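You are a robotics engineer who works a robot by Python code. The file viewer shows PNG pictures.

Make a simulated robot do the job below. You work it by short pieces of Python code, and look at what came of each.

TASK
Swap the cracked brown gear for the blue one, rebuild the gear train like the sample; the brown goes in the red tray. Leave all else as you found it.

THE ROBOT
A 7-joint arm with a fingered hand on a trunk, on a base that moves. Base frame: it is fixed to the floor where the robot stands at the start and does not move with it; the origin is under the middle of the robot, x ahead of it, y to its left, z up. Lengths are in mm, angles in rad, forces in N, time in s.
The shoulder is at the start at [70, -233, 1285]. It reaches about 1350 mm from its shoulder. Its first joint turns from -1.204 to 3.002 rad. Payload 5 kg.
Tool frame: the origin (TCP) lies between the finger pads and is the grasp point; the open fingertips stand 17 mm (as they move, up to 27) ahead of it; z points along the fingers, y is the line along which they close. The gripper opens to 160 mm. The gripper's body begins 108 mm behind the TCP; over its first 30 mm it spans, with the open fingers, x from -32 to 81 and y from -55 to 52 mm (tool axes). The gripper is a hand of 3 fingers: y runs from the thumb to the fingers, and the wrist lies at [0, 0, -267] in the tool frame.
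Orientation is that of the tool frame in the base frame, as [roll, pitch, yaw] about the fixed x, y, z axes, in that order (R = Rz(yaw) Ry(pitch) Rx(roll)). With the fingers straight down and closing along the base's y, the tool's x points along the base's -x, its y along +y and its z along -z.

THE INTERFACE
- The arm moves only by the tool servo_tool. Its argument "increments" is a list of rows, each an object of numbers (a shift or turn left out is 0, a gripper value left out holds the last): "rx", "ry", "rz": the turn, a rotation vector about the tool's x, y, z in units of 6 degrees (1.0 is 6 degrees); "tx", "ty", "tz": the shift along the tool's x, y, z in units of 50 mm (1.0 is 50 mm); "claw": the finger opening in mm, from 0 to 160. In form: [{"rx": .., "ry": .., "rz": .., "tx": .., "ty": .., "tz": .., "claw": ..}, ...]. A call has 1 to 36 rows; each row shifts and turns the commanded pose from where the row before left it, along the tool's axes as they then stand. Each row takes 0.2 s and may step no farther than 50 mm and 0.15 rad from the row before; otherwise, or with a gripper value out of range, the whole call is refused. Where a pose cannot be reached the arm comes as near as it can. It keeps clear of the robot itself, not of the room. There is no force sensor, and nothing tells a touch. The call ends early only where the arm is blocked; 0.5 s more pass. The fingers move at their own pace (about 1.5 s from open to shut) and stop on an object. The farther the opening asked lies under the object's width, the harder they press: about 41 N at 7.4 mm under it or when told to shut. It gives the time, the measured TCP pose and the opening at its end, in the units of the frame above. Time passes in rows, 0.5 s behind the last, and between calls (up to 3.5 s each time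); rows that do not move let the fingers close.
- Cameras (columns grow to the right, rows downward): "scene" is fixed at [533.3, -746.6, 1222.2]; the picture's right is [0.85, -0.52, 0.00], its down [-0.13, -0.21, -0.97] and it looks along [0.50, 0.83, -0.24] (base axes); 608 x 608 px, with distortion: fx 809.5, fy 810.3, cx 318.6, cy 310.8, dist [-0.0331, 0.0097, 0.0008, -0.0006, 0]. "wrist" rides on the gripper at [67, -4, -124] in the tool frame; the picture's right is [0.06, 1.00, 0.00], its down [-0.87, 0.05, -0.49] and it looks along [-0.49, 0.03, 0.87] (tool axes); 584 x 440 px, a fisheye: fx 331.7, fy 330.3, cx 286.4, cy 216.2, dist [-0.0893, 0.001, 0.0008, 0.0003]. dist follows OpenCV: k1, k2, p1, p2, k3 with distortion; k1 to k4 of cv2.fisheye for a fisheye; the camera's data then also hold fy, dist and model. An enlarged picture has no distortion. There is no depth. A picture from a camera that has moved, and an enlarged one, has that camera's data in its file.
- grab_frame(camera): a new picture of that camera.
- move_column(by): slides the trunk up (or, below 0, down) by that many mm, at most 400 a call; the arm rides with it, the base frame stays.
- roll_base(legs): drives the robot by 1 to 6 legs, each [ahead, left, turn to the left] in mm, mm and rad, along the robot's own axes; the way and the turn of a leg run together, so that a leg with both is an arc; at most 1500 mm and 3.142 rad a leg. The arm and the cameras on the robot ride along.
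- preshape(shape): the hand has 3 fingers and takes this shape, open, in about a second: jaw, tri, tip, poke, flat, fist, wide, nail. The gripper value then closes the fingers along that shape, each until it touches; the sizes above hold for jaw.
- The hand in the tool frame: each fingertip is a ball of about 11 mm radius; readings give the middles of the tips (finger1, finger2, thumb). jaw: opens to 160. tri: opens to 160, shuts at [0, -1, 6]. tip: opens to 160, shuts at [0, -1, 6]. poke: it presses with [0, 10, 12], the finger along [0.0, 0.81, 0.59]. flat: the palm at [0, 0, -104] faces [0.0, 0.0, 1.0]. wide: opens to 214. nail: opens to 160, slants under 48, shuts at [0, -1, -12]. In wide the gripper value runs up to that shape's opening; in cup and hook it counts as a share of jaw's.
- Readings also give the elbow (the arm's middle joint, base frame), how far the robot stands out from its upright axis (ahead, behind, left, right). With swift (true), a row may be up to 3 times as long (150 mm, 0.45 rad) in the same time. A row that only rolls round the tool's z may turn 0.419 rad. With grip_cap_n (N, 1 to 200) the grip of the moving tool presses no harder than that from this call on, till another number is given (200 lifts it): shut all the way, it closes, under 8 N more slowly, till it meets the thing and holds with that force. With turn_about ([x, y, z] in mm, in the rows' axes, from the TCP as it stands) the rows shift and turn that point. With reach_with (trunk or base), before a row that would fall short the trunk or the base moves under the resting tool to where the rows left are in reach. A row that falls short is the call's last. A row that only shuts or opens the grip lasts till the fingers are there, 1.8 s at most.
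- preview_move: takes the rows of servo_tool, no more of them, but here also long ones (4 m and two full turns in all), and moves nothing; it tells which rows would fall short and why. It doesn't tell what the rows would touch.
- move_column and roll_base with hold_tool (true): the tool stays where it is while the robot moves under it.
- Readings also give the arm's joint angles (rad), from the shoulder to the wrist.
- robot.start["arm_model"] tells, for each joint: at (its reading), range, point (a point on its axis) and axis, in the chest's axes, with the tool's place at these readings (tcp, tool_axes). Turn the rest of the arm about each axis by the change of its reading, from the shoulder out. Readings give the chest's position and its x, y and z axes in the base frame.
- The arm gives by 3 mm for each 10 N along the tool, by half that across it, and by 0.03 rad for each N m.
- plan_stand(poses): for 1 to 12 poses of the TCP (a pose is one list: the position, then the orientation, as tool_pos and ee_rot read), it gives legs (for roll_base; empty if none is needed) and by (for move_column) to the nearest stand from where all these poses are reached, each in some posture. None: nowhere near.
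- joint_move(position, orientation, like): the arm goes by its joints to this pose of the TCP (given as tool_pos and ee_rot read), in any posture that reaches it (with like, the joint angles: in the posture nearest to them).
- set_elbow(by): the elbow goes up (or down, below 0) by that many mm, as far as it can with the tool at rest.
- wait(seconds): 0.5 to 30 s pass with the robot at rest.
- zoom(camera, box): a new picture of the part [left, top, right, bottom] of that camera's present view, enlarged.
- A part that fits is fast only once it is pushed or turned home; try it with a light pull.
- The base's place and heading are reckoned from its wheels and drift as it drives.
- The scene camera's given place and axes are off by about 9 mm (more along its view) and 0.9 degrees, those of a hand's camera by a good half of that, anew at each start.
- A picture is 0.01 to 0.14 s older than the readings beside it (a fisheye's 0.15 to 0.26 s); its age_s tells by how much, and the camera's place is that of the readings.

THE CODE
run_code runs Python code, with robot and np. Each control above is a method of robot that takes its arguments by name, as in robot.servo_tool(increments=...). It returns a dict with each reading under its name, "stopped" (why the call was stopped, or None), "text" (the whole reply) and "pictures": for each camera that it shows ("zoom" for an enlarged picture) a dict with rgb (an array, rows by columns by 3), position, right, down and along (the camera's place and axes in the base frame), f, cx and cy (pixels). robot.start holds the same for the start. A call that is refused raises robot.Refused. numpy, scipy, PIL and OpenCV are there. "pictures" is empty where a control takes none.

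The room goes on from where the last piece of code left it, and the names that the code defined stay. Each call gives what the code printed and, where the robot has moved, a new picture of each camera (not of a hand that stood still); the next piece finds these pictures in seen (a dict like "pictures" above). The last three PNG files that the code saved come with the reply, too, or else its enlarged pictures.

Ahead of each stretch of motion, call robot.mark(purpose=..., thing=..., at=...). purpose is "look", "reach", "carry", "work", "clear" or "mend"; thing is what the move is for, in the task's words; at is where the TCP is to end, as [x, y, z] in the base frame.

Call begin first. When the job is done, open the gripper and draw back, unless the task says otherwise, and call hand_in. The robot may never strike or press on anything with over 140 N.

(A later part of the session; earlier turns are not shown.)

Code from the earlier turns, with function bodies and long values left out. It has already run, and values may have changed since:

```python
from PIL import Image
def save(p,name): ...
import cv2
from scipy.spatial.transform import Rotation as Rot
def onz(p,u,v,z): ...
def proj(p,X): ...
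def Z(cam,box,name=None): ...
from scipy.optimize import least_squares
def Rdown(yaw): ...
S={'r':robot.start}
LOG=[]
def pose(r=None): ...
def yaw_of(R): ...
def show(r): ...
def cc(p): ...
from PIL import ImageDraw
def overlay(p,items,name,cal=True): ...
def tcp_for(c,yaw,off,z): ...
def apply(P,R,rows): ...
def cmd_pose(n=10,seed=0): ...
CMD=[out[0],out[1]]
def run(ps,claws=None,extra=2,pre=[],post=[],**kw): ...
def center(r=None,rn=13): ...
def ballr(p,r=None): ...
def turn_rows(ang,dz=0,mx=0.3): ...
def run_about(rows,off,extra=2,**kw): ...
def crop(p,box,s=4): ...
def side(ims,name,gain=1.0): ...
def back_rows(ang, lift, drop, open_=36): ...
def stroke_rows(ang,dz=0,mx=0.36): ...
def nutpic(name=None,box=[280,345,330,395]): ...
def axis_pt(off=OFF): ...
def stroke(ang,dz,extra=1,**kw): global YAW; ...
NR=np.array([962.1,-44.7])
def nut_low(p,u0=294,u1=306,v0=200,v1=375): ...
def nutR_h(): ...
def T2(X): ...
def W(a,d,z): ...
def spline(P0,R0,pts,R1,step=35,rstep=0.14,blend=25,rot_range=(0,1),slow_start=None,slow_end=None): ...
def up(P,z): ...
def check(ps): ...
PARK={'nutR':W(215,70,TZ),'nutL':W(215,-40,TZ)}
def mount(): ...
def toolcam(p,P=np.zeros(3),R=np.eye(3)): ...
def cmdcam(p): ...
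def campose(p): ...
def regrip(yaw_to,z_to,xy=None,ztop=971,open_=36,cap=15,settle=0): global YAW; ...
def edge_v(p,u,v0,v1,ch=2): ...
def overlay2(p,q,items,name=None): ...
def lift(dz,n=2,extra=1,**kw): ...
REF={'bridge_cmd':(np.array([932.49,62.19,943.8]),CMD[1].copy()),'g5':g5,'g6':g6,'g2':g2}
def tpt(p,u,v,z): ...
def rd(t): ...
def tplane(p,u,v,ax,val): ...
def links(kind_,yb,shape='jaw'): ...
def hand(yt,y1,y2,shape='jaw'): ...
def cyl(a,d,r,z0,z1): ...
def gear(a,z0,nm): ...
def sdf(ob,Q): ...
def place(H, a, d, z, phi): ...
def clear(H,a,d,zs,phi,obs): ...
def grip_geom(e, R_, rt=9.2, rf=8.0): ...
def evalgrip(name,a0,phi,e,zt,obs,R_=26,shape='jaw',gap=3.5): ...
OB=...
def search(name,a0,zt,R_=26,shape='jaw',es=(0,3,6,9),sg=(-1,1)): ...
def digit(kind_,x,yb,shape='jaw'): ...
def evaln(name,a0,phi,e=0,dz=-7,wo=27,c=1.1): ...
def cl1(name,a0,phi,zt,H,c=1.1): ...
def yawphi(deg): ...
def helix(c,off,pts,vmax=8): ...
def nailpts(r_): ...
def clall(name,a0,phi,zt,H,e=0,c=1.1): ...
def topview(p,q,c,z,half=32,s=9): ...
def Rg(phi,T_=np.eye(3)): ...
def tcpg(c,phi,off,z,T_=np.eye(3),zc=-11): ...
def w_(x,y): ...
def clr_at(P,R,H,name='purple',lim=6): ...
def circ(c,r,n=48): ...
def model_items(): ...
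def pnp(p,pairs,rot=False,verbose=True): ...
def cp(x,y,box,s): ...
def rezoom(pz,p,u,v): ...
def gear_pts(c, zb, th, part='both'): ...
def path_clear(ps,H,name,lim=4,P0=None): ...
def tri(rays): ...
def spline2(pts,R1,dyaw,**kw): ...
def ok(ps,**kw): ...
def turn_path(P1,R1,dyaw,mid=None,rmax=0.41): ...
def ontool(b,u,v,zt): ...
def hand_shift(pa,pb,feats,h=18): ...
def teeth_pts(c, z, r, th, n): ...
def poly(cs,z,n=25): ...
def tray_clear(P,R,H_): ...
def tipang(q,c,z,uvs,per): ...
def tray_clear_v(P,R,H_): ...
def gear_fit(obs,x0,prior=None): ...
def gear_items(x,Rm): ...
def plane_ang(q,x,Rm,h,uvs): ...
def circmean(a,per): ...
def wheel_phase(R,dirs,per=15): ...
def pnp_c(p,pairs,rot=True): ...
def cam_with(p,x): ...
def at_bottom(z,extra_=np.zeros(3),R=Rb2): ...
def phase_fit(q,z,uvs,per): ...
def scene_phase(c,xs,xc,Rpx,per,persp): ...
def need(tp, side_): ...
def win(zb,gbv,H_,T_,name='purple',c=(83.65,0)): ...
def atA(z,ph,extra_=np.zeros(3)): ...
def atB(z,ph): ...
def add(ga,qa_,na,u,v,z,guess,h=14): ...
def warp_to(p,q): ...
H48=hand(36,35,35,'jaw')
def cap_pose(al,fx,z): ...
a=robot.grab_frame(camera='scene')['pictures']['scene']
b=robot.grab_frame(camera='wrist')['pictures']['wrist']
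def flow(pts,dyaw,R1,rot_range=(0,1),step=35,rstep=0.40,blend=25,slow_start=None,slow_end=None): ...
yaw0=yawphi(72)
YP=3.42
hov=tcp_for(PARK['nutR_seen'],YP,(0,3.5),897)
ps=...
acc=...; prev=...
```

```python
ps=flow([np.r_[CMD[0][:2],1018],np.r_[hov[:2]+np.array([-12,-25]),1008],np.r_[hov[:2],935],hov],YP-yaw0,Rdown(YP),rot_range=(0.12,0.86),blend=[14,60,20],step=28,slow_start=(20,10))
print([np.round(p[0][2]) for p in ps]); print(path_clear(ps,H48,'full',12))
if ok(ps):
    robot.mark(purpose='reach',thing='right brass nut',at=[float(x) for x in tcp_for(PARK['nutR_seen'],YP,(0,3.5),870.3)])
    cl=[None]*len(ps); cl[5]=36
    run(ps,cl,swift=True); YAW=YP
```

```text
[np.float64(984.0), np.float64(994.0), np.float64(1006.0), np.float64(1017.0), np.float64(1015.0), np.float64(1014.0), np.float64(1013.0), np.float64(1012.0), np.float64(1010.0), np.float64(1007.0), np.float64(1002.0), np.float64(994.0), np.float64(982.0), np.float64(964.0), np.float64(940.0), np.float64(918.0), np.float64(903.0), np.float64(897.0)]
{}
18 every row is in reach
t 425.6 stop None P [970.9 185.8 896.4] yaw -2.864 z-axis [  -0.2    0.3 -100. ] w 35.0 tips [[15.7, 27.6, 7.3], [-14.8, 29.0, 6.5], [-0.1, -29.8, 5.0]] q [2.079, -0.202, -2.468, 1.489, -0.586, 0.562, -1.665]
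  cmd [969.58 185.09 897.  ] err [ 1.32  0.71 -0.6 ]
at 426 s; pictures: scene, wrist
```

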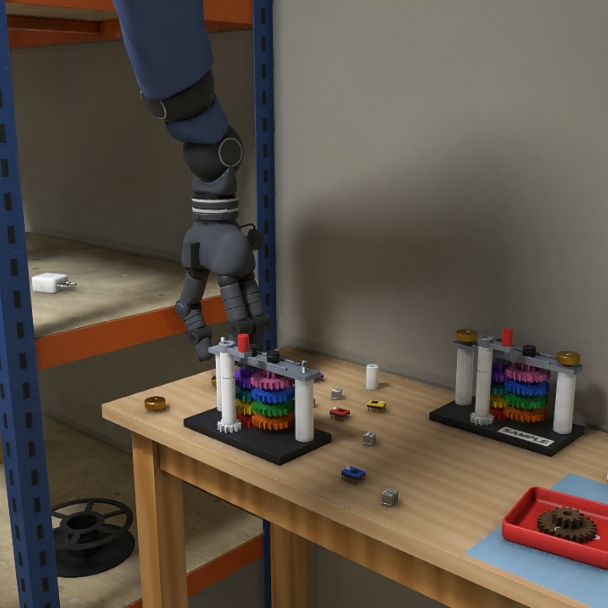

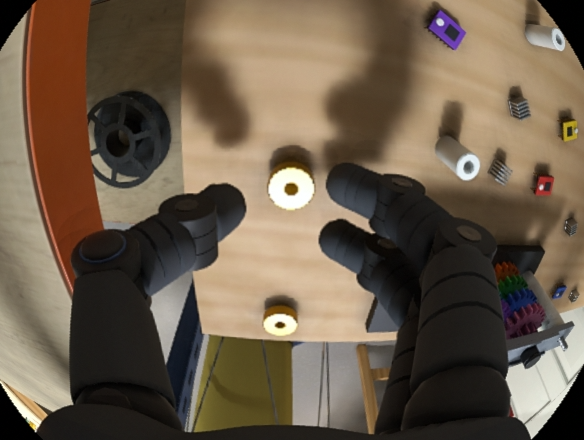

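```python
pz=Z('wrist',[241,140,341,240],'a.png'); REF['nr1']=pz
def nut_top(p,seed,thr=None):
    a=np.asarray(p['rgb']).astype(float); g=a[...,1]
    m=(g>(thr or 200)).astype('uint8')
    n,lab=cv2.connectedComponents(m); k=lab[seed[1],seed[0]]
    cs,h=cv2.findContours((lab==k).astype('uint8'),cv2.RETR_CCOMP,cv2.CHAIN_APPROX_NONE)
    cs=sorted(cs,key=lambda c:-len(c)); return [c[:,0,:].astype(float) for c in cs[:2]]
def fitc(P):
    s=least_squares(lambda x:np.linalg.norm(P[:,:2]-x[:2],axis=1)-x[2],[*P[:,:2].mean(0),10],loss='soft_l1',f_scale=0.3); return s.x,np.std(s.fun)
print(pz['rgb'].shape)
```

```text
(584, 584, 3)
at 426 s; pictures: a.png
```

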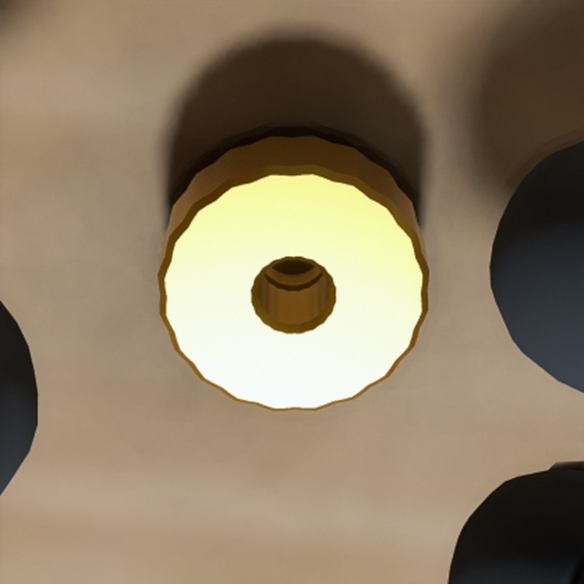

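```python
cs=nut_top(pz,(293,370))
for nm,q in (('cmd',cmdcam(pz)),('meas',cc(pz))):
  for z in (864.7,865.4):
    for c in cs:
        P=np.array([onz(q,u,v,z) for u,v in c]); x,sd=fitc(P); print(nm,z,np.round(x,2),round(sd,2))
for zt in (30,31.5,33):
    for c in cs:
        P=np.array([ontool(pz,u,v,zt) for u,v in c]); x,sd=fitc(P); print('tool',zt,np.round(x,2),round(sd,2))
```

```text
cmd 864.7 [969.2  181.74  12.15] 0.09
cmd 864.7 [969.21 181.75   4.14] 0.04
cmd 865.4 [969.5  181.86  12.1 ] 0.09
cmd 865.4 [969.51 181.87   4.12] 0.04
meas 864.7 [969.54 184.49  12.05] 0.09
meas 864.7 [969.55 184.49   4.11] 0.04
meas 865.4 [969.85 184.6   12.  ] 0.08
meas 865.4 [969.86 184.61   4.09] 0.04
tool 30 [-0.22  3.02 11.98] 0.08
tool 30 [-0.21  3.02  4.08] 0.04
tool 31.5 [-0.92  3.09 12.09] 0.09
tool 31.5 [-0.91  3.08  4.12] 0.04
tool 33 [-1.61  3.15 12.2 ] 0.09
tool 33 [-1.6   3.14  4.16] 0.04
at 426 s; pictures: none, as the robot has not moved
```

```python
g=tcp_for((969.7,181.85),YP,(0,3.5),870.4); print(g)
ps=spline(CMD[0],CMD[1],[g],Rdown(YP),step=12,slow_end=(3,3))
if ok(ps):
    r=run(ps,post=[{},{'claw':0}],extra=2,grip_cap_n=12); print(center())
pz=Z('wrist',[241,165,341,265],'a.png'); REF['nr2']=pz
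```

```text
[968.74 185.22 870.4 ]
4 every row is in reach
t 428.1 stop None P [968.2 186.4 868.4] yaw -2.864 z-axis [  -0.2    0.3 -100. ] w 15.6 tips [[14.2, 17.3, 5.7], [-14.5, 17.8, 5.8], [0.0, -19.4, 5.8]] q [1.997, -0.162, -2.389, 1.466, -0.712, 0.497, -1.742]
  cmd [968.74 185.22 870.4 ] err [-0.54  1.18 -2.  ]
(array([-0.41,  2.39, 10.09]), array([968.45, 184.01, 862.39]))
at 428 s; pictures: scene, wrist, a.png
```

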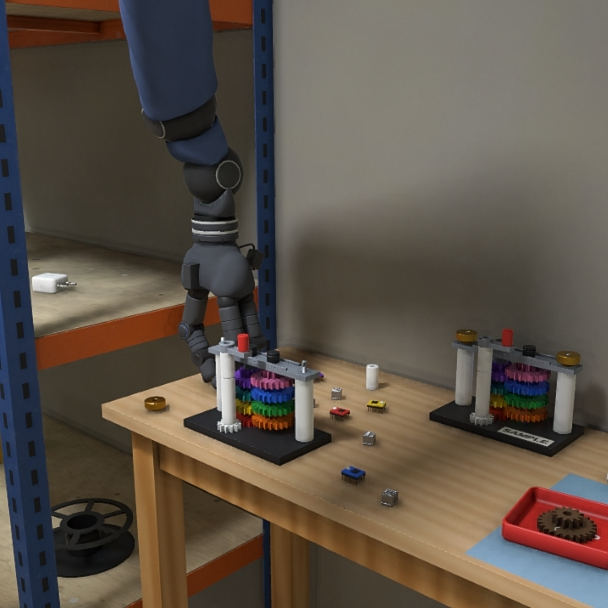

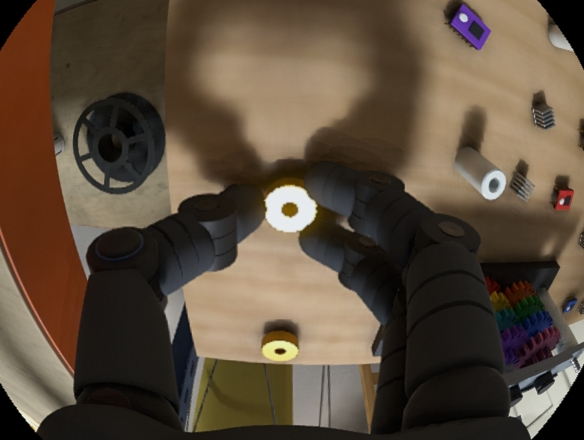

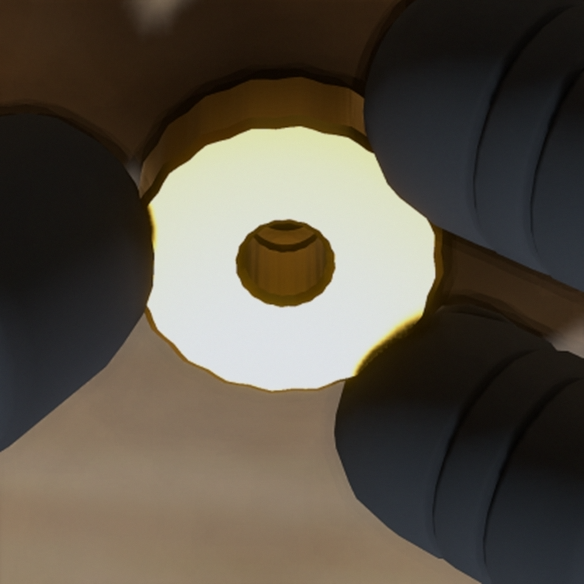

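```python
cs=nut_top(pz,(293,350))
for zt in (2,3.5,5,6.5):
    for c in cs:
        P=np.array([ontool(pz,u,v,zt) for u,v in c]); x,sd=fitc(P); print('tool',zt,np.round(x,2),round(sd,2))
# triangulate bore centre between hover and grasp pictures (assumes nut did not move)
def bore_uv(p,seed):
    c=nut_top(p,seed)[1]; e=cv2.fitEllipse(c.astype('float32')); return e[0]
u1=bore_uv(REF['nr1'],(293,370)); u2=bore_uv(pz,(293,350)); print(u1,u2)
# other fixed things: left nut, purple chip, spacer seen from both
```

```text
tool 2 [ 2.49  1.9  11.63] 0.47
tool 2 [2.48 1.91 4.03] 0.04
tool 3.5 [ 1.68  1.96 11.76] 0.47
tool 3.5 [1.67 1.98 4.08] 0.04
tool 5 [ 0.86  2.03 11.9 ] 0.48
tool 5 [0.86 2.04 4.12] 0.04
tool 6.5 [ 0.05  2.09 12.03] 0.48
tool 6.5 [0.04 2.1  4.17] 0.04
(293.16119384765625, 294.5211181640625) (285.0555725097656, 262.7579345703125)
at 428 s; pictures: none, as the robot has not moved
```

```python
NO=(0.4,2.1)
H16=hand(-19.4,17.3,17.8,'jaw')
hov=tcp_for(NR,4.25,NO,980)
ps=flow([np.r_[CMD[0][:2],995],np.r_[hov[:2],1003],hov],4.25-YP,Rdown(4.25),rot_range=(0.15,0.9),blend=[55,20],step=32,rstep=0.14,slow_start=(6,6),slow_end=(4,4))
print([tuple(np.round(T2(p[0])).astype(int)) for p in ps]); print(path_clear(ps,H16,'full',20))
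good=ok(ps)
```

```text
[(np.int64(219), np.int64(70), np.int64(876)), (np.int64(219), np.int64(70), np.int64(888)), (np.int64(219), np.int64(70), np.int64(911)), (np.int64(219), np.int64(70), np.int64(943)), (np.int64(212), np.int64(68), np.int64(974)), (np.int64(189), np.int64(60), np.int64(993)), (np.int64(159), np.int64(50), np.int64(997)), (np.int64(129), np.int64(40), np.int64(998)), (np.int64(99), np.int64(30), np.int64(999)), (np.int64(68), np.int64(20), np.int64(1001)), (np.int64(38), np.int64(11), np.int64(1002)), (np.int64(14), np.int64(2), np.int64(1002)), (np.int64(2), np.int64(-1), np.int64(992)), (np.int64(1), np.int64(-2), np.int64(984)), (np.int64(1), np.int64(-2), np.int64(980))]
{'studR': (14.5, 70, 14, 980.0)}
15 every row is in reach
at 428 s; pictures: scene, wrist
```

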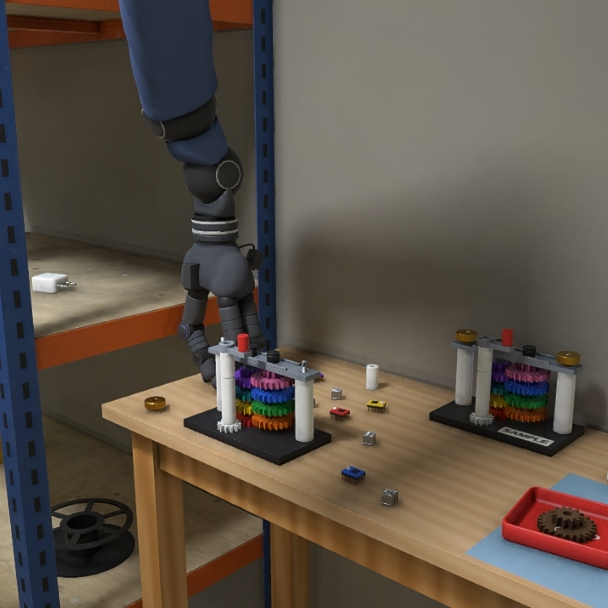

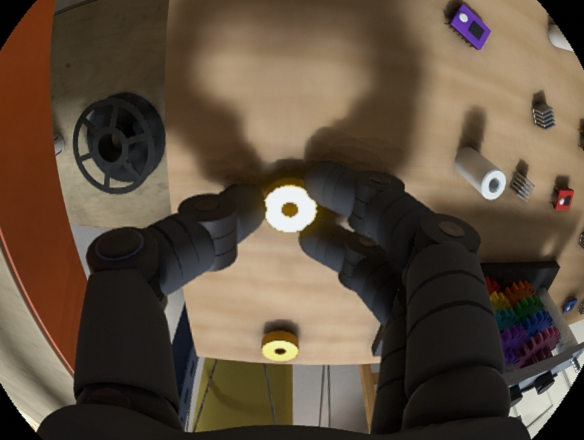

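```python
hov=tcp_for(NR,4.25,NO,1010)
ps=flow([np.r_[CMD[0][:2],1004],hov],4.25-YP,Rdown(4.25),rot_range=(0.15,0.95),blend=[70],step=32,rstep=0.14,slow_start=(6,6),slow_end=(2,4))
print([tuple(int(x) for x in np.round(T2(p[0]))) for p in ps]); print(path_clear(ps,H16,'full',20))
if ok(ps):
    robot.mark(purpose='carry',thing='right brass nut onto the right stud',at=[float(x) for x in tcp_for(NR,4.25,NO,962.4)])
    run(ps); YAW=4.25
    pz=Z('wrist',[221,125,361,265],'a.png'); REF['nr3']=pz
```

```text
[(219, 70, 876), (219, 70, 886), (219, 70, 907), (219, 70, 936), (215, 69, 966), (199, 63, 990), (173, 55, 1003), (145, 46, 1006), (116, 36, 1007), (88, 27, 1008), (59, 17, 1008), (34, 9, 1009), (16, 3, 1010), (5, 0, 1010), (1, -2, 1010)]
{}
15 every row is in reach
t 431.6 stop None P [ 960.   -44.8 1009.4] yaw -2.034 z-axis [  -0.     0.3 -100. ] w 0.1 tips [[14.6, 4.6, 4.8], [-15.4, 6.0, 4.7], [0.0, -5.2, 3.8]] q [2.211, 0.23, -2.375, 1.765, -0.84, 0.494, -2.784]
  cmd [ 960.04  -44.12 1010.  ] err [-0.04 -0.68 -0.6 ]
at 432 s; pictures: scene, wrist, a.png
```

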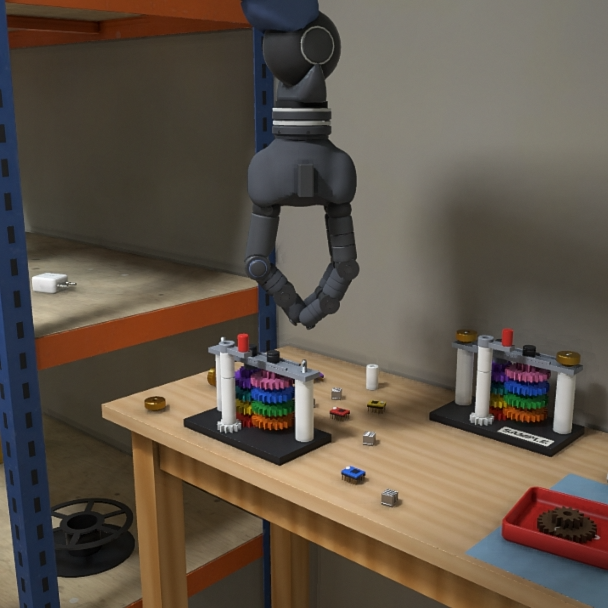

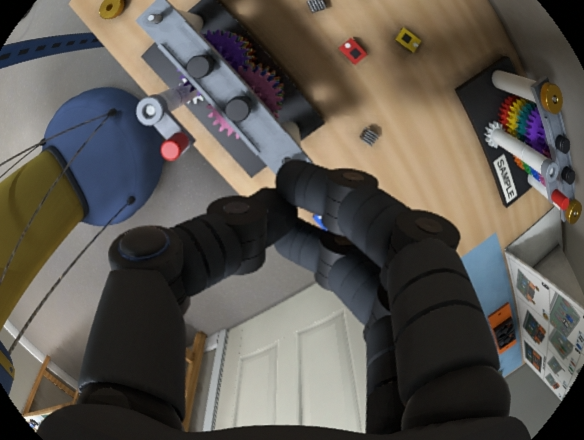

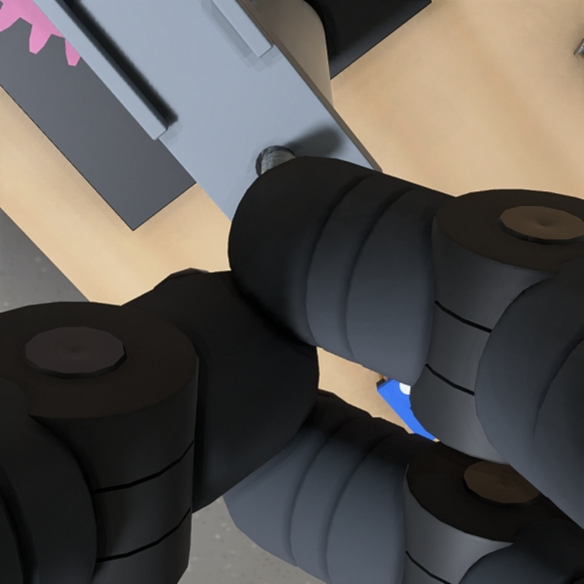

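```python
pa=Z('scene',[170,340,250,420],'a.png'); REF['nr_drop']=pa
pb=Z('wrist',[40,0,240,200],'b.png')
```

```text
at 432 s; pictures: a.png, b.png
```

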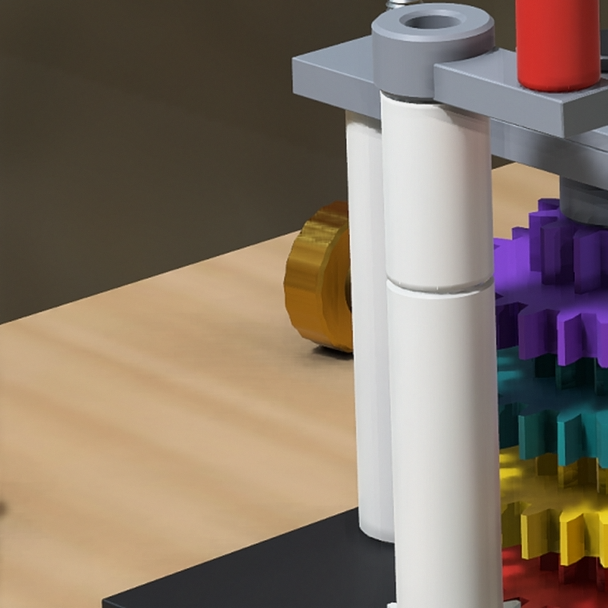

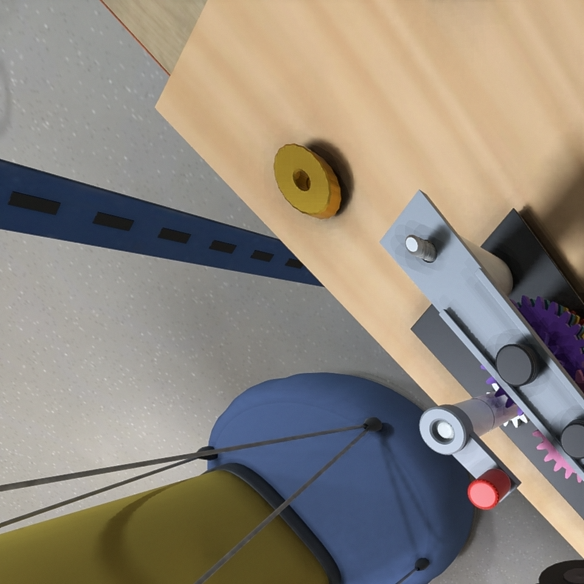

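```python
pa2=Z('scene',[170,340,250,420])
print('motion',np.abs(np.asarray(pa2['rgb']).astype(float)-np.asarray(pa['rgb']))[190:360,270:350].mean())
q=cc(pa2)
def nut_edge_pts(c,th,h,r,n=40):
    a=np.array([np.cos(th),np.sin(th),0]); b=np.array([-np.sin(th),np.cos(th),0]); t=np.linspace(0,2*np.pi,n,endpoint=False)
    return np.array(c)+a*h+np.outer(r*np.cos(t),b)+np.outer(r*np.sin(t),[0,0,1])
A=np.array([(285,285),(288,262),(297,238),(316,213),(335,203),(290,318),(306,341)],float)
B=np.array([(323,280),(326,255),(335,226),(346,208),(327,318),(338,342)],float)
def f(x):
    c=[x[0],x[1],864.3]; e=[]
    for pts,h in ((A,-4.5),(B,4.5)):
        uv=proj(q,nut_edge_pts(c,x[2],h,13,400)); e+=[np.linalg.norm(uv-p,axis=1).min() for p in pts]
    return e
s=least_squares(f,[972,180,-1.08],diff_step=1e-3); print(s.x,np.round(s.fun,1),T2([s.x[0],s.x[1],0]))
c=[s.x[0],s.x[1],864.3]
overlay(pa2,[nut_edge_pts(c,s.x[2],-4.5,13),nut_edge_pts(c,s.x[2],4.5,13),nut_edge_pts(c,s.x[2],4.5,7),nut_edge_pts(c,s.x[2],9.5,7)],'a.png')
NE=s.x.copy()
```

```text
motion 0.7935294117647059
[965.52 189.97  -1.15] [ 2.5  3.3  4.4  5.9  7.3  0.3  4.9  0.7  2.1  7.  10.6  2.1  1.1] [224.69  68.23   0.  ]
at 432 s; pictures: a.png
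```

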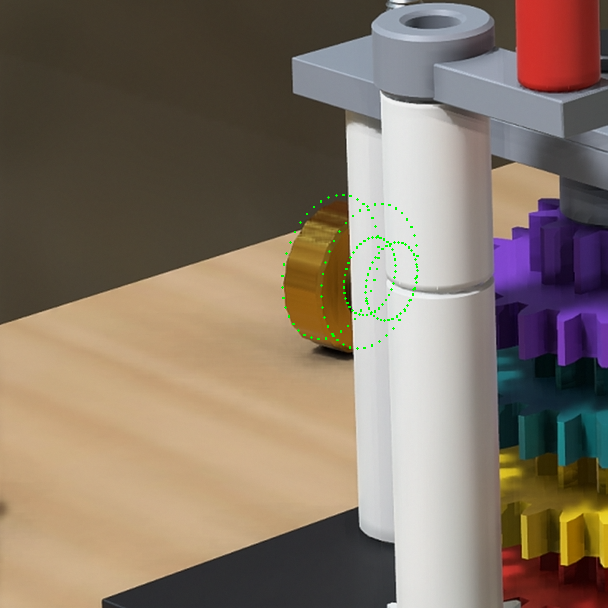

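```python
YP=3.565; ax=Rdown(YP)[:,1]; print(ax)
hov=np.array([964.5,187.5,0])+12.8*ax; hov[2]=915
H44=hand(-34,33,33,'jaw')
ps=flow([np.r_[hov[:2],1002],hov],YP-4.25,Rdown(YP),rot_range=(0.05,0.8),blend=[60],step=35,rstep=0.14)
print([tuple(int(x) for x in np.round(T2(p[0]))) for p in ps]); print(path_clear(ps,H44,'full',20))
if ok(ps):
    robot.mark(purpose='mend',thing='right brass nut, which slipped and stands on its rim',at=[float(x) for x in np.r_[hov[:2],879]])
    run(ps,[44]+[None]*(len(ps)-1)); YAW=YP
    pz=Z('wrist',[211,120,331,240],'a.png'); REF['nr4']=pz
```

```text
[ 0.41 -0.91  0.  ]
[(11, 2, 1010), (32, 9, 1009), (63, 19, 1008), (96, 30, 1006), (129, 41, 1005), (162, 52, 1003), (193, 63, 991), (208, 68, 962), (210, 68, 938), (210, 68, 922), (210, 68, 915)]
{}
11 every row is in reach
t 434.3 stop None P [969.2 176.2 913.3] yaw -2.715 z-axis [  -0.6   -0.1 -100. ] w 44.0 tips [[15.0, 31.7, 5.9], [-15.0, 31.8, 6.7], [-0.1, -34.5, 5.3]] q [1.953, -0.063, -2.194, 1.463, -0.963, 0.445, -2.023]
  cmd [969.76 175.83 915.  ] err [-0.56  0.37 -1.7 ]
at 434 s; pictures: scene, wrist, a.png
```

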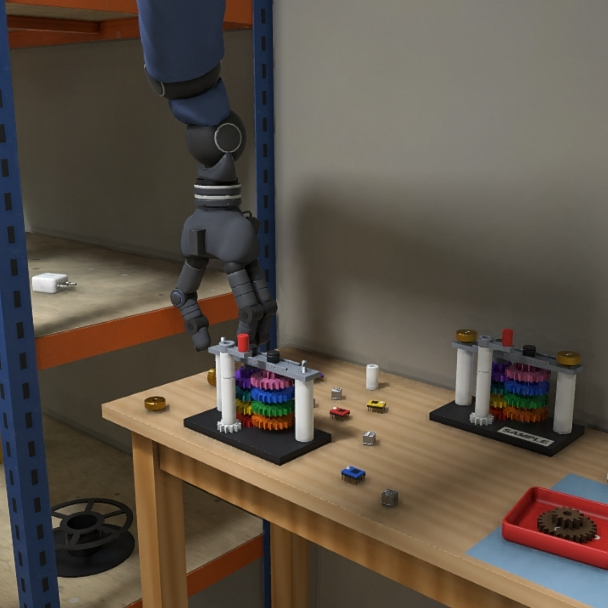

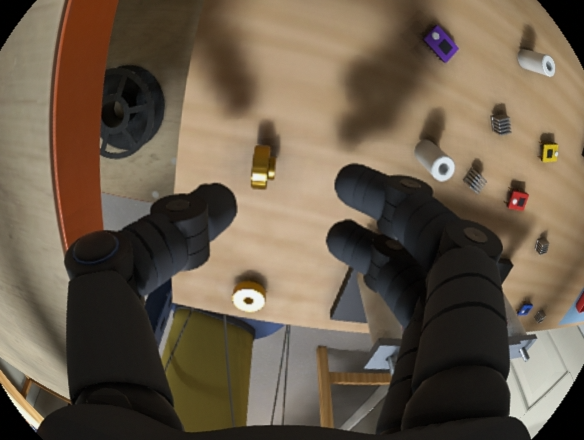

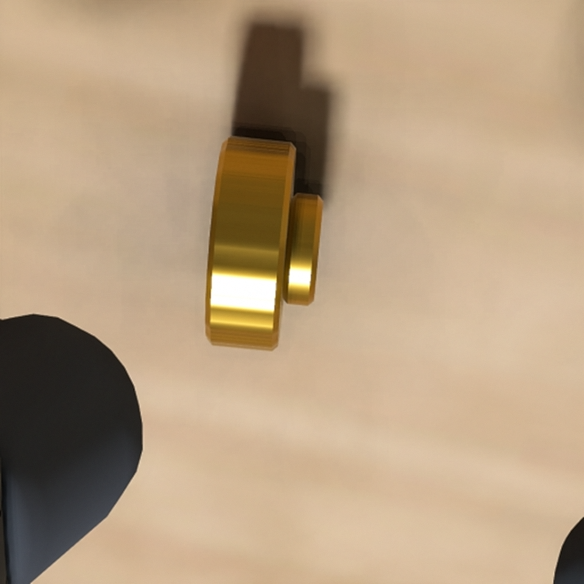

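```python
q=cmdcam(pz)
pts={'topface_far':(226,137),'topface_near':(208,346),'boss_side_far':(295,143),'boss_side_near':(279,351),'bosstip_far':(322,196),'bosstip_near':(314,305)}
Q={k:onz(q,*v,864.3) for k,v in pts.items()}
for k,v in Q.items(): print(k,np.round(v,1),np.round(CMD[1].T@(v-CMD[0]),1))
cen=onz(q,252.5,244,864.3); print('centre',cen,CMD[1].T@(cen-CMD[0]))
d=(Q['topface_near']+Q['boss_side_near']-Q['topface_far']-Q['boss_side_far']); print('roll dir',np.arctan2(d[1],d[0]), 'tool',CMD[1].T@d/np.linalg.norm(d))
th=np.arctan2(ax[1],ax[0])
im=Image.fromarray(np.asarray(pz['rgb']).astype('uint8')); dr=ImageDraw.Draw(im)
for h,r_ in ((-4.5,12.8),(4.5,12.8),(8.5,7)):
    for u,v in proj(q,nut_edge_pts(cen,th,h,r_)): dr.ellipse([u-1,v-1,u+1,v+1],fill=(0,255,0))
im.save('a.png')
T=digit('t',0,-34.5,'jaw'); print(np.round(T[:6],1)); print(np.round(T[-6:],1))
```

```text
topface_far [977.6 199.4 864.3] [ 16.8 -18.3  50.7]
topface_near [951.3 189.5 864.3] [-11.2 -20.1  50.7]
boss_side_far [980.9 191.7 864.3] [16.6 -9.9 50.7]
boss_side_near [955.  181.1 864.3] [-11.3 -10.8  50.7]
bosstip_far [976.4 185.8 864.3] [10.2 -6.3 50.7]
bosstip_near [963.  180.  864.3] [-4.5 -6.6 50.7]
centre [966.71 190.57 864.3 ] [  3.28 -14.69  50.7 ]
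roll dir -2.7657861026990602 tool [-1.   -0.05  0.  ]
[[  0.   34.5   4.9  11.7]
 [  0.   17.6  -0.9  11.7]
 [  0.    0.8  -6.6  11.7]
 [  0.  -16.1 -12.4  11.7]
 [  0.  -33.  -18.2  11.7]
 [  0.  -33.  -18.2  12.5]]
[[-6.  42.  15.3  0.8]
 [ 0.  42.  15.3  0.8]
 [ 6.  42.  15.3  0.8]
 [-6.  32.4 17.1  0.8]
 [ 0.  32.4 17.1  0.8]
 [ 6.  32.4 17.1  0.8]]
at 434 s; pictures: a.png
```

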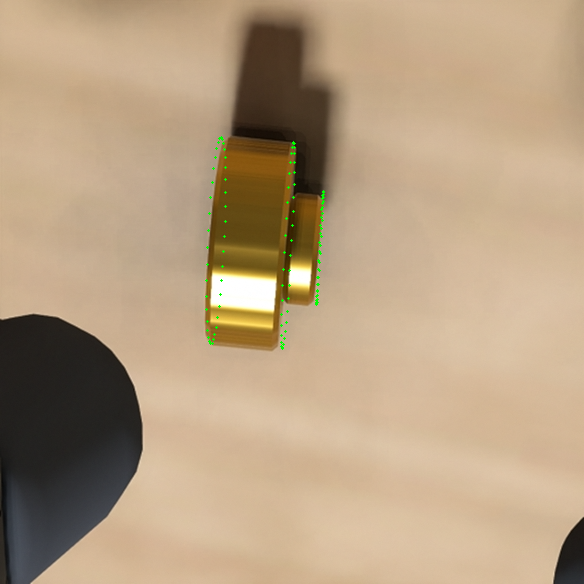

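```python
print('thumb inner edge',ontool(pz,142,440,5))
R=CMD[1].copy(); P0=CMD[0].copy()
A=P0+R@np.array([3.5,-1.5,0]); A[2]=878.0
ps=spline(P0,R,[np.r_[A[:2],897],A],R,step=14,blend=8,slow_end=(2,4))
ps+=[(A+R@np.array([0,s_,0]),R) for s_ in (3,5.5,7.5,9.5,11.5,13)]
H44=hand(34.5,31.7,31.8,'jaw'); print(path_clear(ps,H44,'full',20))
if ok(ps):
    run(ps,extra=3)
    pz=Z('wrist',[211,140,341,270],'a.png'); REF['nr5']=pz
```

```text
thumb inner edge [ -0.54 -22.42   5.  ]
{}
10 every row is in reach
t 437.0 stop None P [976.7 166.6 875.9] yaw -2.717 z-axis [  -0.6   -0.1 -100. ] w 44.0 tips [[15.0, 31.7, 5.9], [-15.0, 31.8, 6.7], [-0.1, -34.5, 5.3]] q [1.906, -0.063, -2.222, 1.44, -0.941, 0.414, -2.04]
  cmd [977.68 166.78 878.  ] err [-0.98 -0.18 -2.1 ]
at 437 s; pictures: scene, wrist, a.png
```

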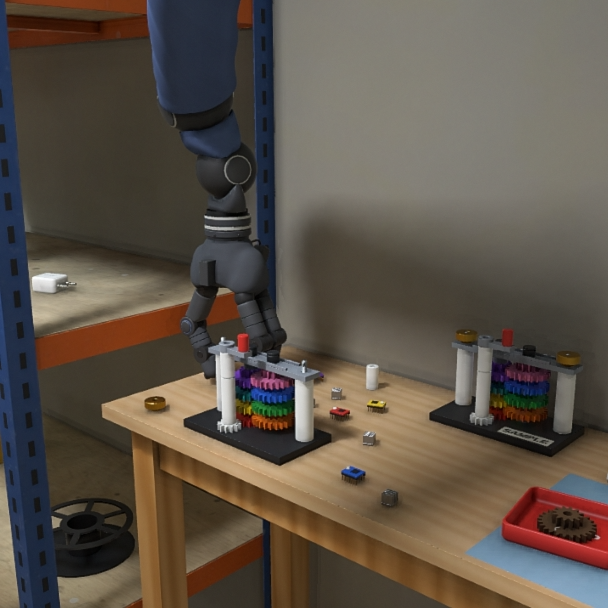

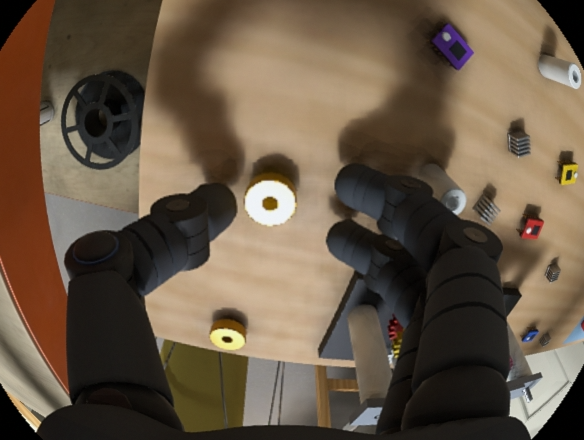

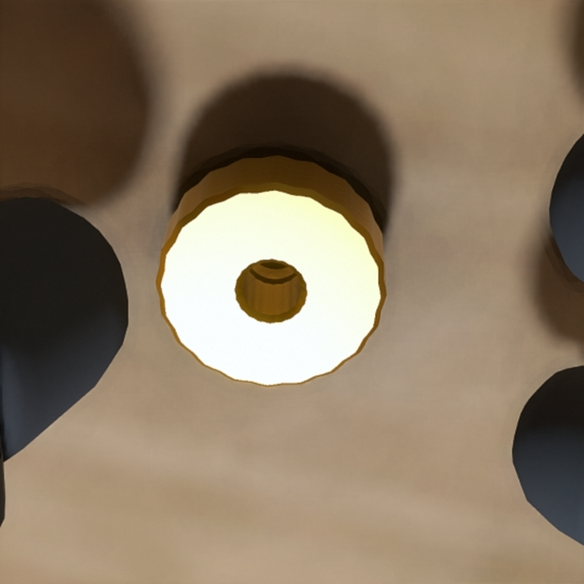

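```python
def nut_fit(p,seed,r0=12.10,mask=None):
    cs=nut_top(p,seed); c=cs[0]
    if mask is not None: c=c[mask(c)]
    def rad(zt):
        P=np.array([ontool(p,u,v,zt) for u,v in c[::2]]); return fitc(P)
    z1,z2=5,30; r1,r2=rad(z1)[0][2],rad(z2)[0][2]; zt=z1+(r0-r1)/(r2-r1)*(z2-z1); x,sd=rad(zt)
    Pb=np.array([ontool(p,u,v,zt) for u,v in cs[1]]); xb,_=fitc(Pb)
    return round(zt,2),np.round(x,2),round(sd,2),np.round(xb,2)
print('hover 897',nut_fit(REF['nr1'],(293,370)))
print('now 878',nut_fit(REF['nr5'],(272,350)))
m=lambda c:((c[:,0]<350)&(c[:,1]<190))|((c[:,0]<350)&(c[:,1]>320))|((c[:,0]>400)&(c[:,1]>240)&(c[:,1]<305))
print('failed 870.4',nut_fit(REF['nr2'],(293,350),mask=m))
pa=Z('scene',[170,330,240,400],'a.png')
```

```text
hover 897 (np.float64(31.68), array([-1.  ,  3.09, 12.1 ]), np.float64(0.08), array([-0.99,  3.09,  4.12]))
now 878 (np.float64(12.08), array([-0.34, -7.41, 12.1 ]), np.float64(0.09), array([-0.33, -7.4 ,  4.12]))
failed 870.4 (np.float64(5.82), array([ 0.42,  2.06, 12.1 ]), np.float64(0.09), array([0.41, 2.08, 4.15]))
at 437 s; pictures: a.png
```

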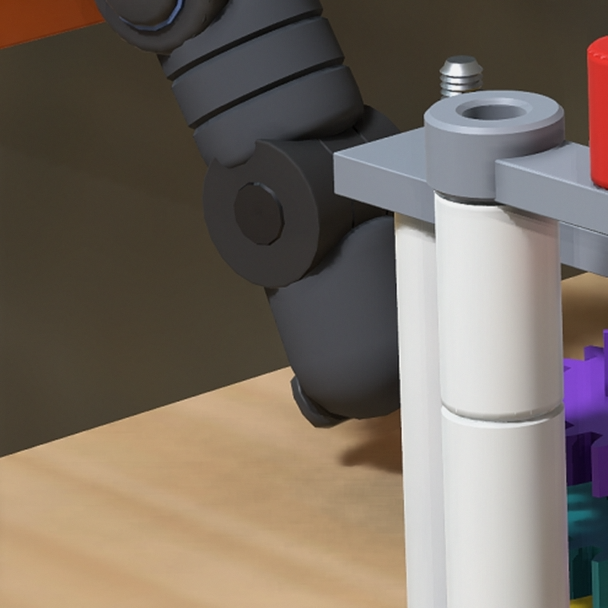

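```python
for i,l in enumerate(LOG):
    P,R=pose(l)
    if l.get('shape')=='nail' or i>len(LOG)-22: print(i,l.get('clock'),(l.get('stopped') or '')[:10],np.round(P,1),'yaw %.2f'%yaw_of(R),'w',l.get('width'),l.get('shape'), np.round(np.array(l['fingertips'])[:,1:].ravel(),1))
print(np.round(digit('t',0,24,'nail')[[0,4,-6,-5,-3,-2]],1)); print(np.round(digit('f',15,21,'nail')[[0,4,-6,-5,-3,-2]],1))
```

```text
.7 nail [ 24.7 -12.   25.2 -12.2 -26.3 -12.2]
73 226.5  [937.8  37.4 914.9] yaw -1.90 w 15.9 nail [ 18.2 -13.   15.7 -12.  -20.1 -14.1]
74 228.9  [939.5  36.7 924.2] yaw -1.90 w 11.1 nail [ 16.3 -12.1  12.  -12.1 -18.4 -13.1]
75 230.2  [939.2  38.3 922.2] yaw -1.90 w 25.6 nail [ 22.9 -12.6  23.8 -11.1 -25.9 -13.4]
76 231.3  [939.1  37.3 913.8] yaw -1.90 w 26.3 nail [ 24.4 -12.4  23.5 -11.9 -24.7 -13.2]
77 235.8  [939.4  36.7 914.1] yaw -1.91 w 9.9 nail [ 13.5 -13.   13.3 -13.7 -18.4 -14.3]
78 240.3  [939.   35.6 921.6] yaw -1.91 w 4.5 nail [ 11.5 -11.8  10.8 -11.1 -17.  -11.4]
79 241.8  [940.3  36.9 934.6] yaw -1.96 w 3.7 nail [ 11.5 -11.8  10.8 -11.1 -17.  -11.4]
80 243.3  [939.7  35.1 953.3] yaw -1.99 w 3.6 nail [ 11.5 -11.8  11.3 -10.8 -16.2 -11.9]
81 246.2  [926.1  80.6 965.7] yaw -1.99 w 3.6 nail [ 11.5 -11.8  10.7 -12.1 -16.2 -11.9]
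82 248.3  [926.8  82.4 944.6] yaw -1.99 w 4.2 nail [ 11.5 -11.8  10.7 -12.1 -16.  -12.8]
83 249.8  [925.6  80.9 943.5] yaw -1.99 w 30.7 nail [ 24.2 -12.2  24.7 -12.5 -27.4 -13.9]
84 251.5  [932.2  53.5 987.1] yaw -1.51 w 29.8 nail [ 24.2 -12.2  24.7 -12.5 -25.7 -13.5]
85 255.5  [949.4   0.1 984.2] yaw -0.89 w 30.1 nail [ 24.  -11.5  24.7 -12.5 -25.7 -13.5]
86 257.4  [949.2   0.4 907.4] yaw -0.95 w 30.1 nail [ 24.  -11.5  24.7 -12.5 -25.7 -13.5]
87 259.6  [947.7   0.7 908.1] yaw -0.95 w 10.4 nail [ 13.8 -11.8  15.5 -12.2 -18.5 -12.3]
88 264.4  [948.4   0.1 918.8] yaw -0.95 w 0.0 nail [  4.2 -13.3   5.1 -14.  -11.3 -13.8]
89 266.7  [948.4  -0.2 904.2] yaw -1.00 w 26.0 nail [ 23.8 -12.5  24.3 -11.7 -26.4 -13.7]
90 268.7  [948.2  -1.3 902.8] yaw -1.00 w 15.3 nail [ 14.4 -13.5  14.8 -13.3 -19.1 -15.5]
91 270.5  [947.2  -1.1 921.7] yaw -0.95 w 9.3 nail [ 15.6 -12.5  13.3 -12.  -17.2 -12.3]
92 276.5  [1061.2 -332.5  865.1] yaw -0.16 w 8.2 nail [ 12.5 -11.7  11.8 -13.1 -16.9 -14.7]
93 277.4  [1060.7 -331.1  861.9] yaw -0.16 w 8.2 nail [ 12.5 -11.7  11.8 -13.1 -16.9 -14.7]
94 278.9  [1060.6 -331.2  862.3] yaw -0.16 w 32.4 nail [ 28.1 -11.8  29.  -12.  -25.7 -13. ]
95 282.0  [1046.  -161.5  872.2] yaw -0.52 w 28.2 nail [ 24.3 -12.   23.8 -11.2 -27.8 -12.8]
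96 285.1  [1106.  -201.8  857.4] yaw 0.11 w 8.1 nail [ 13.7 -12.1  13.1 -11.8 -18.1 -13.1]
97 286.0  [1107.9 -201.9  855.1] yaw 0.11 w 9.6 nail [ 13.7 -12.1  13.1 -11.8 -17.8 -14.1]
98 288.1  [1107.6 -202.9  855.1] yaw 0.11 w 28.1 nail [ 26.2 -10.7  26.2 -11.6 -24.1 -12.8]
99 291.7  [954.2 -59.2 958.8] yaw -0.68 w 24.7 nail [ 23.3 -11.5  23.2 -12.2 -24.1 -12.8]
100 294.2  [954.1 -54.4 940.4] yaw -0.68 w 25.1 nail [ 23.3 -11.5  23.2 -12.2 -24.1 -12.8]
101 297.3  [950.5 -58.6 940.9] yaw -0.68 w 41.8 nail [ 31.3 -13.3  30.8 -12.5 -34.  -13.4]
102 300.0  [955.2 -53.6 948.6] yaw -0.68 w 47.3 nail [ 32.9 -12.5  32.8 -12.2 -34.  -13.4]
103 301.9  [961.5 -47.  937.4] yaw -0.49 w 27.6 nail [ 25.  -12.   24.3 -11.4 -26.1 -13.3]
104 303.8  [962.9 -46.4 938.9] yaw -0.49 w 18.3 nail [ 19.5 -11.9  19.2 -12.3 -20.6 -13.3]
105 305.3  [963.6 -45.8 948.9] yaw -0.49 w 15.0 nail [ 17.8 -12.   17.6 -12.2 -19.7 -12.8]
106 308.1  [962.4 -46.1 936.2] yaw -0.49 w 19.3 nail [ 18.5 -12.9  17.6 -13.  -20.9 -14.1]
107 310.4  [963.9 -46.  947.9] yaw -0.49 w 13.3 nail [ 17.1 -10.7  17.  -12.6 -19.4 -13.1]
108 312.3  [963.4 -45.9 960.3] yaw -0.49 w 13.3 nail [ 17.1 -10.7  17.  -12.6 -19.4 -13.1]
109 316.6  [1061.8 -332.9  866.4] yaw -0.52 w 13.3 nail [ 17.1 -10.7  17.  -12.6 -19.4 -13.1]
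110 317.1  [1061.7 -332.2  865.7] yaw -0.52 w 13.3 nail [ 17.1 -10.7  17.  -12.6 -19.4 -13.1]
111 318.6  [1061.3 -332.6  865.3] yaw -0.52 w 25.9 nail [ 24.  -10.9  24.7 -12.3 -26.2 -13.3]
112 321.3  [1047.4 -161.2  869.7] yaw -0.52 w 26.0 nail [ 24.  -10.9  24.7 -12.3 -26.2 -13.3]
113 323.7  [1042.7 -161.5  855.8] yaw -0.52 w 16.4 nail [ 16.5 -13.   19.1 -11.9 -20.6 -14.2]
114 325.8  [1043.1 -161.2  869.3] yaw -0.52 w 15.8 nail [ 16.5 -13.   17.5 -11.2 -20.6 -14.2]
115 329.3  [946.5   0.6 956.5] yaw -0.89 w 13.5 nail [ 15.9 -11.9  17.5 -11.2 -19.3 -13.2]
116 332.4  [946.6  -0.1 920.5] yaw -0.88 w 13.4 nail [ 18.  -11.9  17.5 -11.2 -19.3 -13.2]
117 334.1  [948.    0.7 910.9] yaw -0.89 w 13.9 nail [ 18.  -11.9  17.5 -11.2 -19.3 -13.2]
118 335.5  [948.1   0.3 910.9] yaw -0.89 w 24.9 nail [ 24.6 -12.1  24.2 -11.6 -24.7 -13. ]
119 337.1  [947.6   0.6 983.1] yaw -0.88 w 24.8 nail [ 24.6 -12.1  24.2 -11.6 -24.7 -13. ]
120 341.9  [924.9  82.6 958.9] yaw -1.87 w 24.8 nail [ 24.6 -12.1  24.2 -11.6 -24.7 -13. ]
121 344.8  [924.1  81.6 937.7] yaw -1.87 w 17.5 nail [ 19.9 -12.5  17.1 -12.2 -19.6 -14.4]
122 346.9  [924.3  81.3 947.7] yaw -1.87 w 14.1 nail [ 18.3 -12.2  16.  -12.2 -19.1 -13.3]
123 350.1  [937.9  35.8 959.4] yaw -2.00 w 13.3 nail [ 18.3 -12.2  15.6 -11.4 -19.1 -13.3]
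124 353.0  [936.   34.6 928.1] yaw -1.92 w 13.3 nail [ 18.3 -12.2  15.9 -11.5 -19.1 -13.3]
125 354.7  [936.4  36.1 919.2] yaw -1.93 w 13.2 nail [ 18.3 -12.2  15.9 -11.5 -19.1 -13.3]
126 356.1  [936.2  36.3 918.2] yaw -1.93 w 24.6 nail [ 23.  -12.2  21.2 -11.9 -25.2 -13. ]
127 358.0  [935.8  35.1 983.4] yaw -2.01 w 24.4 nail [ 23.  -12.2  21.2 -11.9 -25.2 -13. ]
128 362.8  [1037.9 -238.4  868.2] yaw -0.82 w 26.9 nail [ 23.5 -12.3  24.  -12.4 -26.3 -12.6]
129 365.3  [1035.2 -239.6  854.8] yaw -0.82 w 17.3 nail [ 18.7 -12.8  18.1 -13.5 -19.7 -13.2]
130 367.4  [1036.1 -238.6  867.1] yaw -0.82 w 13.9 nail [ 15.9 -12.5  17.3 -12.  -20.2 -13.1]
131 371.5  [944.9  -1.3 957.9] yaw -0.89 w 13.8 nail [ 15.9 -12.5  17.3 -12.  -18.9 -13.1]
132 374.8  [947.2  -0.5 927.2] yaw -0.94 w 13.8 nail [ 16.5 -11.7  18.  -11.9 -18.9 -13.1]
133 375.3  [947.6   1.4 926.7] yaw -0.94 w 13.8 nail [ 16.5 -11.7  18.  -11.9 -18.9 -13.1]
134 376.7  [947.8   0.9 926.7] yaw -0.94 w 24.1 nail [ 22.6 -11.6  23.3 -11.8 -24.4 -13. ]
135 378.5  [948.6   0.3 997.5] yaw -0.82 w 24.1 nail [ 22.6 -11.6  23.3 -11.8 -24.4 -13. ]
142 394.2  [933.1  62.9 966.7] yaw -1.29 w 19.9 jaw [ 19.6   5.6  19.6   5.6 -21.    3.4]
143 396.5  [933.9  62.8 951.5] yaw -1.29 w 19.8 jaw [ 19.6   5.6  19.6   5.6 -21.    3.4]
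144 398.4  [932.8  62.4 943.7] yaw -1.29 w 19.8 jaw [ 19.6   5.6  19.6   5.6 -21.    3.4]
145 398.9  [932.9  62.9 942.3] yaw -1.29 w 19.8 jaw [ 19.6   5.6  19.6   5.6 -21.    3.4]
146 400.3  [933.1  63.1 942.2] yaw -1.29 w 36.3 jaw [ 27.8   6.9  28.6   6.5 -29.7   3.8]
147 402.8  [909.4   8.3 971.5] yaw -1.29 w 46.6 jaw [ 34.5   5.8  34.4   6.  -36.2   4.6]
148 404.7  [908.6   8.6 967.9] yaw -1.30 w 45.3 jaw [ 31.9   5.9  32.2   5.1 -36.2   4.6]
149 406.2  [908.5   8.5 971.2] yaw -1.29 w 48.9 jaw [ 36.8   7.2  36.7   7.4 -36.2   4.6]
150 408.6  [910.  -17.9 964.7] yaw -0.76 w 47.6 jaw [ 35.6   5.5  35.    7.  -36.2   4.6]
151 410.7  [912.4 -17.  961.8] yaw -0.76 w 46.5 jaw [ 35.6   5.5  32.5   6.  -36.2   4.6]
152 412.8  [926.6  -4.8 964.7] yaw -0.64 w 47.2 jaw [ 35.6   5.5  34.5   7.5 -36.2   4.6]
153 414.5  [928.2  -5.  962. ] yaw -0.64 w 47.3 jaw [ 32.7   5.   34.5   7.5 -36.2   4.6]
154 415.9  [ 927.8   -6.7 1003.3] yaw -0.64 w 47.2 jaw [ 35.3   7.3  34.5   7.5 -36.2   4.6]
155 417.7  [898.3  24.3 966.5] yaw -0.97 w 47.5 jaw [ 33.7   6.6  34.5   7.5 -36.2   4.6]
156 420.0  [901.6  28.5 961.1] yaw -0.97 w 46.8 jaw [ 33.7   6.6  31.6   4.7 -36.2   4.6]
157 421.4  [899.1  25.5 976.4] yaw -0.97 w 47.9 jaw [ 33.7   6.6  35.1   5.8 -36.2   4.6]
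158 425.6  [970.9 185.8 896.4] yaw -2.86 w 35.0 jaw [ 27.6   7.3  29.    6.5 -29.8   5. ]
159 428.1  [968.2 186.4 868.4] yaw -2.86 w 15.6 jaw [ 17.3   5.7  17.8   5.8 -19.4   5.8]
160 431.6  [ 960.   -44.8 1009.4] yaw -2.03 w 0.1 jaw [ 4.6  4.8  6.   4.7 -5.2  3.8]
161 434.3  [969.2 176.2 913.3] yaw -2.71 w 44.0 jaw [ 31.7   5.9  31.8   6.7 -34.5   5.3]
162 437.0  [976.7 166.6 875.9] yaw -2.72 w 44.0 jaw [ 31.7   5.9  31.8   6.7 -34.5   5.3]
[[  0.  -24.  -13.2  11.7]
 [  0.  -47.8 -20.7  11.7]
 [ -5.7 -15.9  -2.6   0.8]
 [  0.  -15.9  -2.6   0.8]
 [ -5.7 -24.   -2.6   0.8]
 [  0.  -24.   -2.6   0.8]]
[[ 15.   21.  -12.2  10.4]
 [ 15.   43.8 -21.   10.4]
 [  9.3  14.3  -2.6   0.8]
 [ 15.   14.3  -2.6   0.8]
 [  9.3  21.   -2.6   0.8]
 [ 15.   21.   -2.6   0.8]]
at 437 s; pictures: none, as the robot has not moved
```

```python
NC=CMD[0]+CMD[1]@np.array([-0.34,-7.41,0]); print(NC)
hov=tcp_for(NC,YP,(0,2.5),922)
ps=spline(CMD[0],CMD[1],[np.r_[CMD[0][:2]*0.5+hov[:2]*0.5,895],hov],Rdown(YP),step=20,blend=10)
if ok(ps):
    robot.mark(purpose='mend',thing='right brass nut, gripped anew with the nails',at=[float(x) for x in np.r_[hov[:2],849.5]])
    run(ps,extra=0)
    show(robot.preshape(shape='nail'))
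    g=np.r_[hov[:2],866]
    ps=[(np.r_[hov[:2],z],Rdown(YP)) for z in (920,916,910,902,893,883,875,869,866)]
    if ok(ps):
        run(ps,[36]+[None]*(len(ps)-1))
        pz=Z('wrist',[231,150,351,270],'a.png'); REF['nr6']=pz
```

```text
[974.32 173.4  878.  ]
4 every row is in reach
t 438.2 stop None P [973.1 174.  919.9] yaw -2.717 z-axis [  -0.6   -0.2 -100. ] w 44.0 tips [[15.0, 31.7, 5.9], [-15.0, 31.8, 6.7], [-0.1, -34.5, 5.3]] q [1.958, -0.061, -2.19, 1.454, -0.97, 0.454, -2.033]
  cmd [973.29 175.68 922.  ] err [-0.19 -1.68 -2.1 ]
t 439.1 stop None P [973.2 173.8 919.7] yaw -2.717 z-axis [  -0.6   -0.2 -100. ] w 150.6 tips [[14.5, 89.2, 7.0], [-15.0, 88.6, 7.3], [-0.6, -87.6, 5.9]] q [1.958, -0.061, -2.19, 1.454, -0.972, 0.454, -2.033]
9 every row is in reach
t 441.9 stop None P [973.6 175.8 864.7] yaw -2.715 z-axis [  -0.6   -0.1 -100. ] w 36.7 tips [[14.7, 27.3, -10.7], [-14.5, 27.8, -11.0], [0.6, -31.3, -12.9]] q [1.897, -0.079, -2.229, 1.435, -0.93, 0.408, -2.028]
  cmd [973.29 175.68 866.  ] err [ 0.31  0.12 -1.3 ]
at 442 s; pictures: scene, wrist, a.png
```

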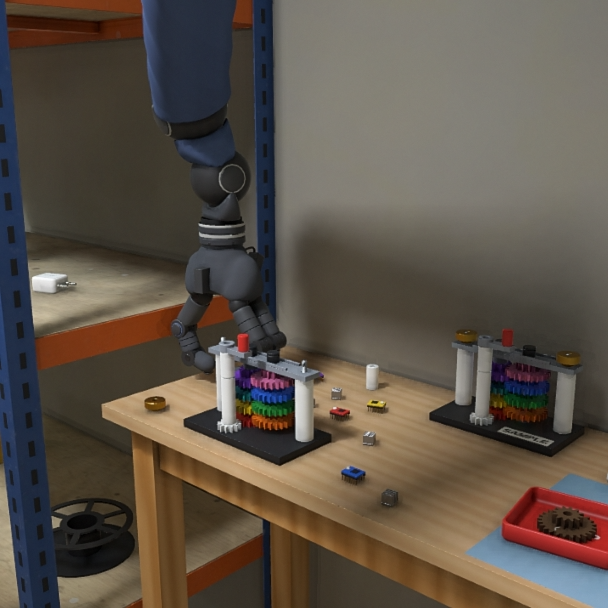

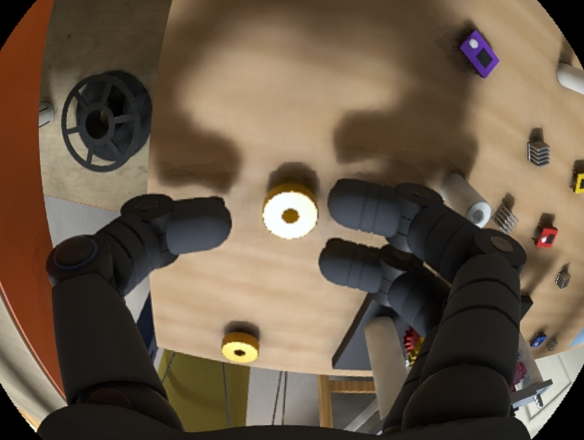

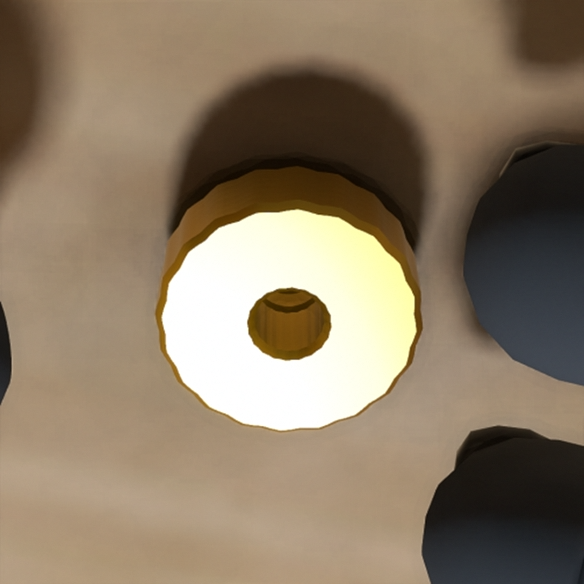

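```python
f_=nut_fit(pz,(290,390)); print(f_)
NC=CMD[0]+CMD[1]@np.array([f_[1][0],f_[1][1],0])
g=tcp_for(NC,YP,(0,2.5),849.0); print(g)
ps=[(CMD[0]+(g-CMD[0])*s_,Rdown(YP)) for s_ in (0.25,0.6,0.85,1)]
if ok(ps) and np.linalg.norm(g[:2]-CMD[0][:2])<3:
    run(ps,post=[{},{'claw':0}],extra=2,grip_cap_n=5)
    pz=Z('wrist',[231,170,351,290],'a.png'); REF['nr7']=pz
    pa=Z('scene',[170,340,240,410],'b.png')
```

```text
(np.float64(1.06), array([-0.36,  2.39, 12.1 ]), np.float64(0.09), array([-0.35,  2.4 ,  4.11]))
[972.92 175.63 849.  ]
4 every row is in reach
t 444.0 stop None P [972.3 174.8 848.4] yaw -2.717 z-axis [  -0.6   -0.1 -100. ] w 18.0 tips [[15.0, 18.0, -12.0], [-15.6, 17.2, -12.2], [0.3, -22.2, -11.9]] q [1.876, -0.082, -2.238, 1.426, -0.922, 0.394, -2.028]
  cmd [972.92 175.63 849.  ] err [-0.62 -0.83 -0.6 ]
at 444 s; pictures: scene, wrist, a.png, b.png
```

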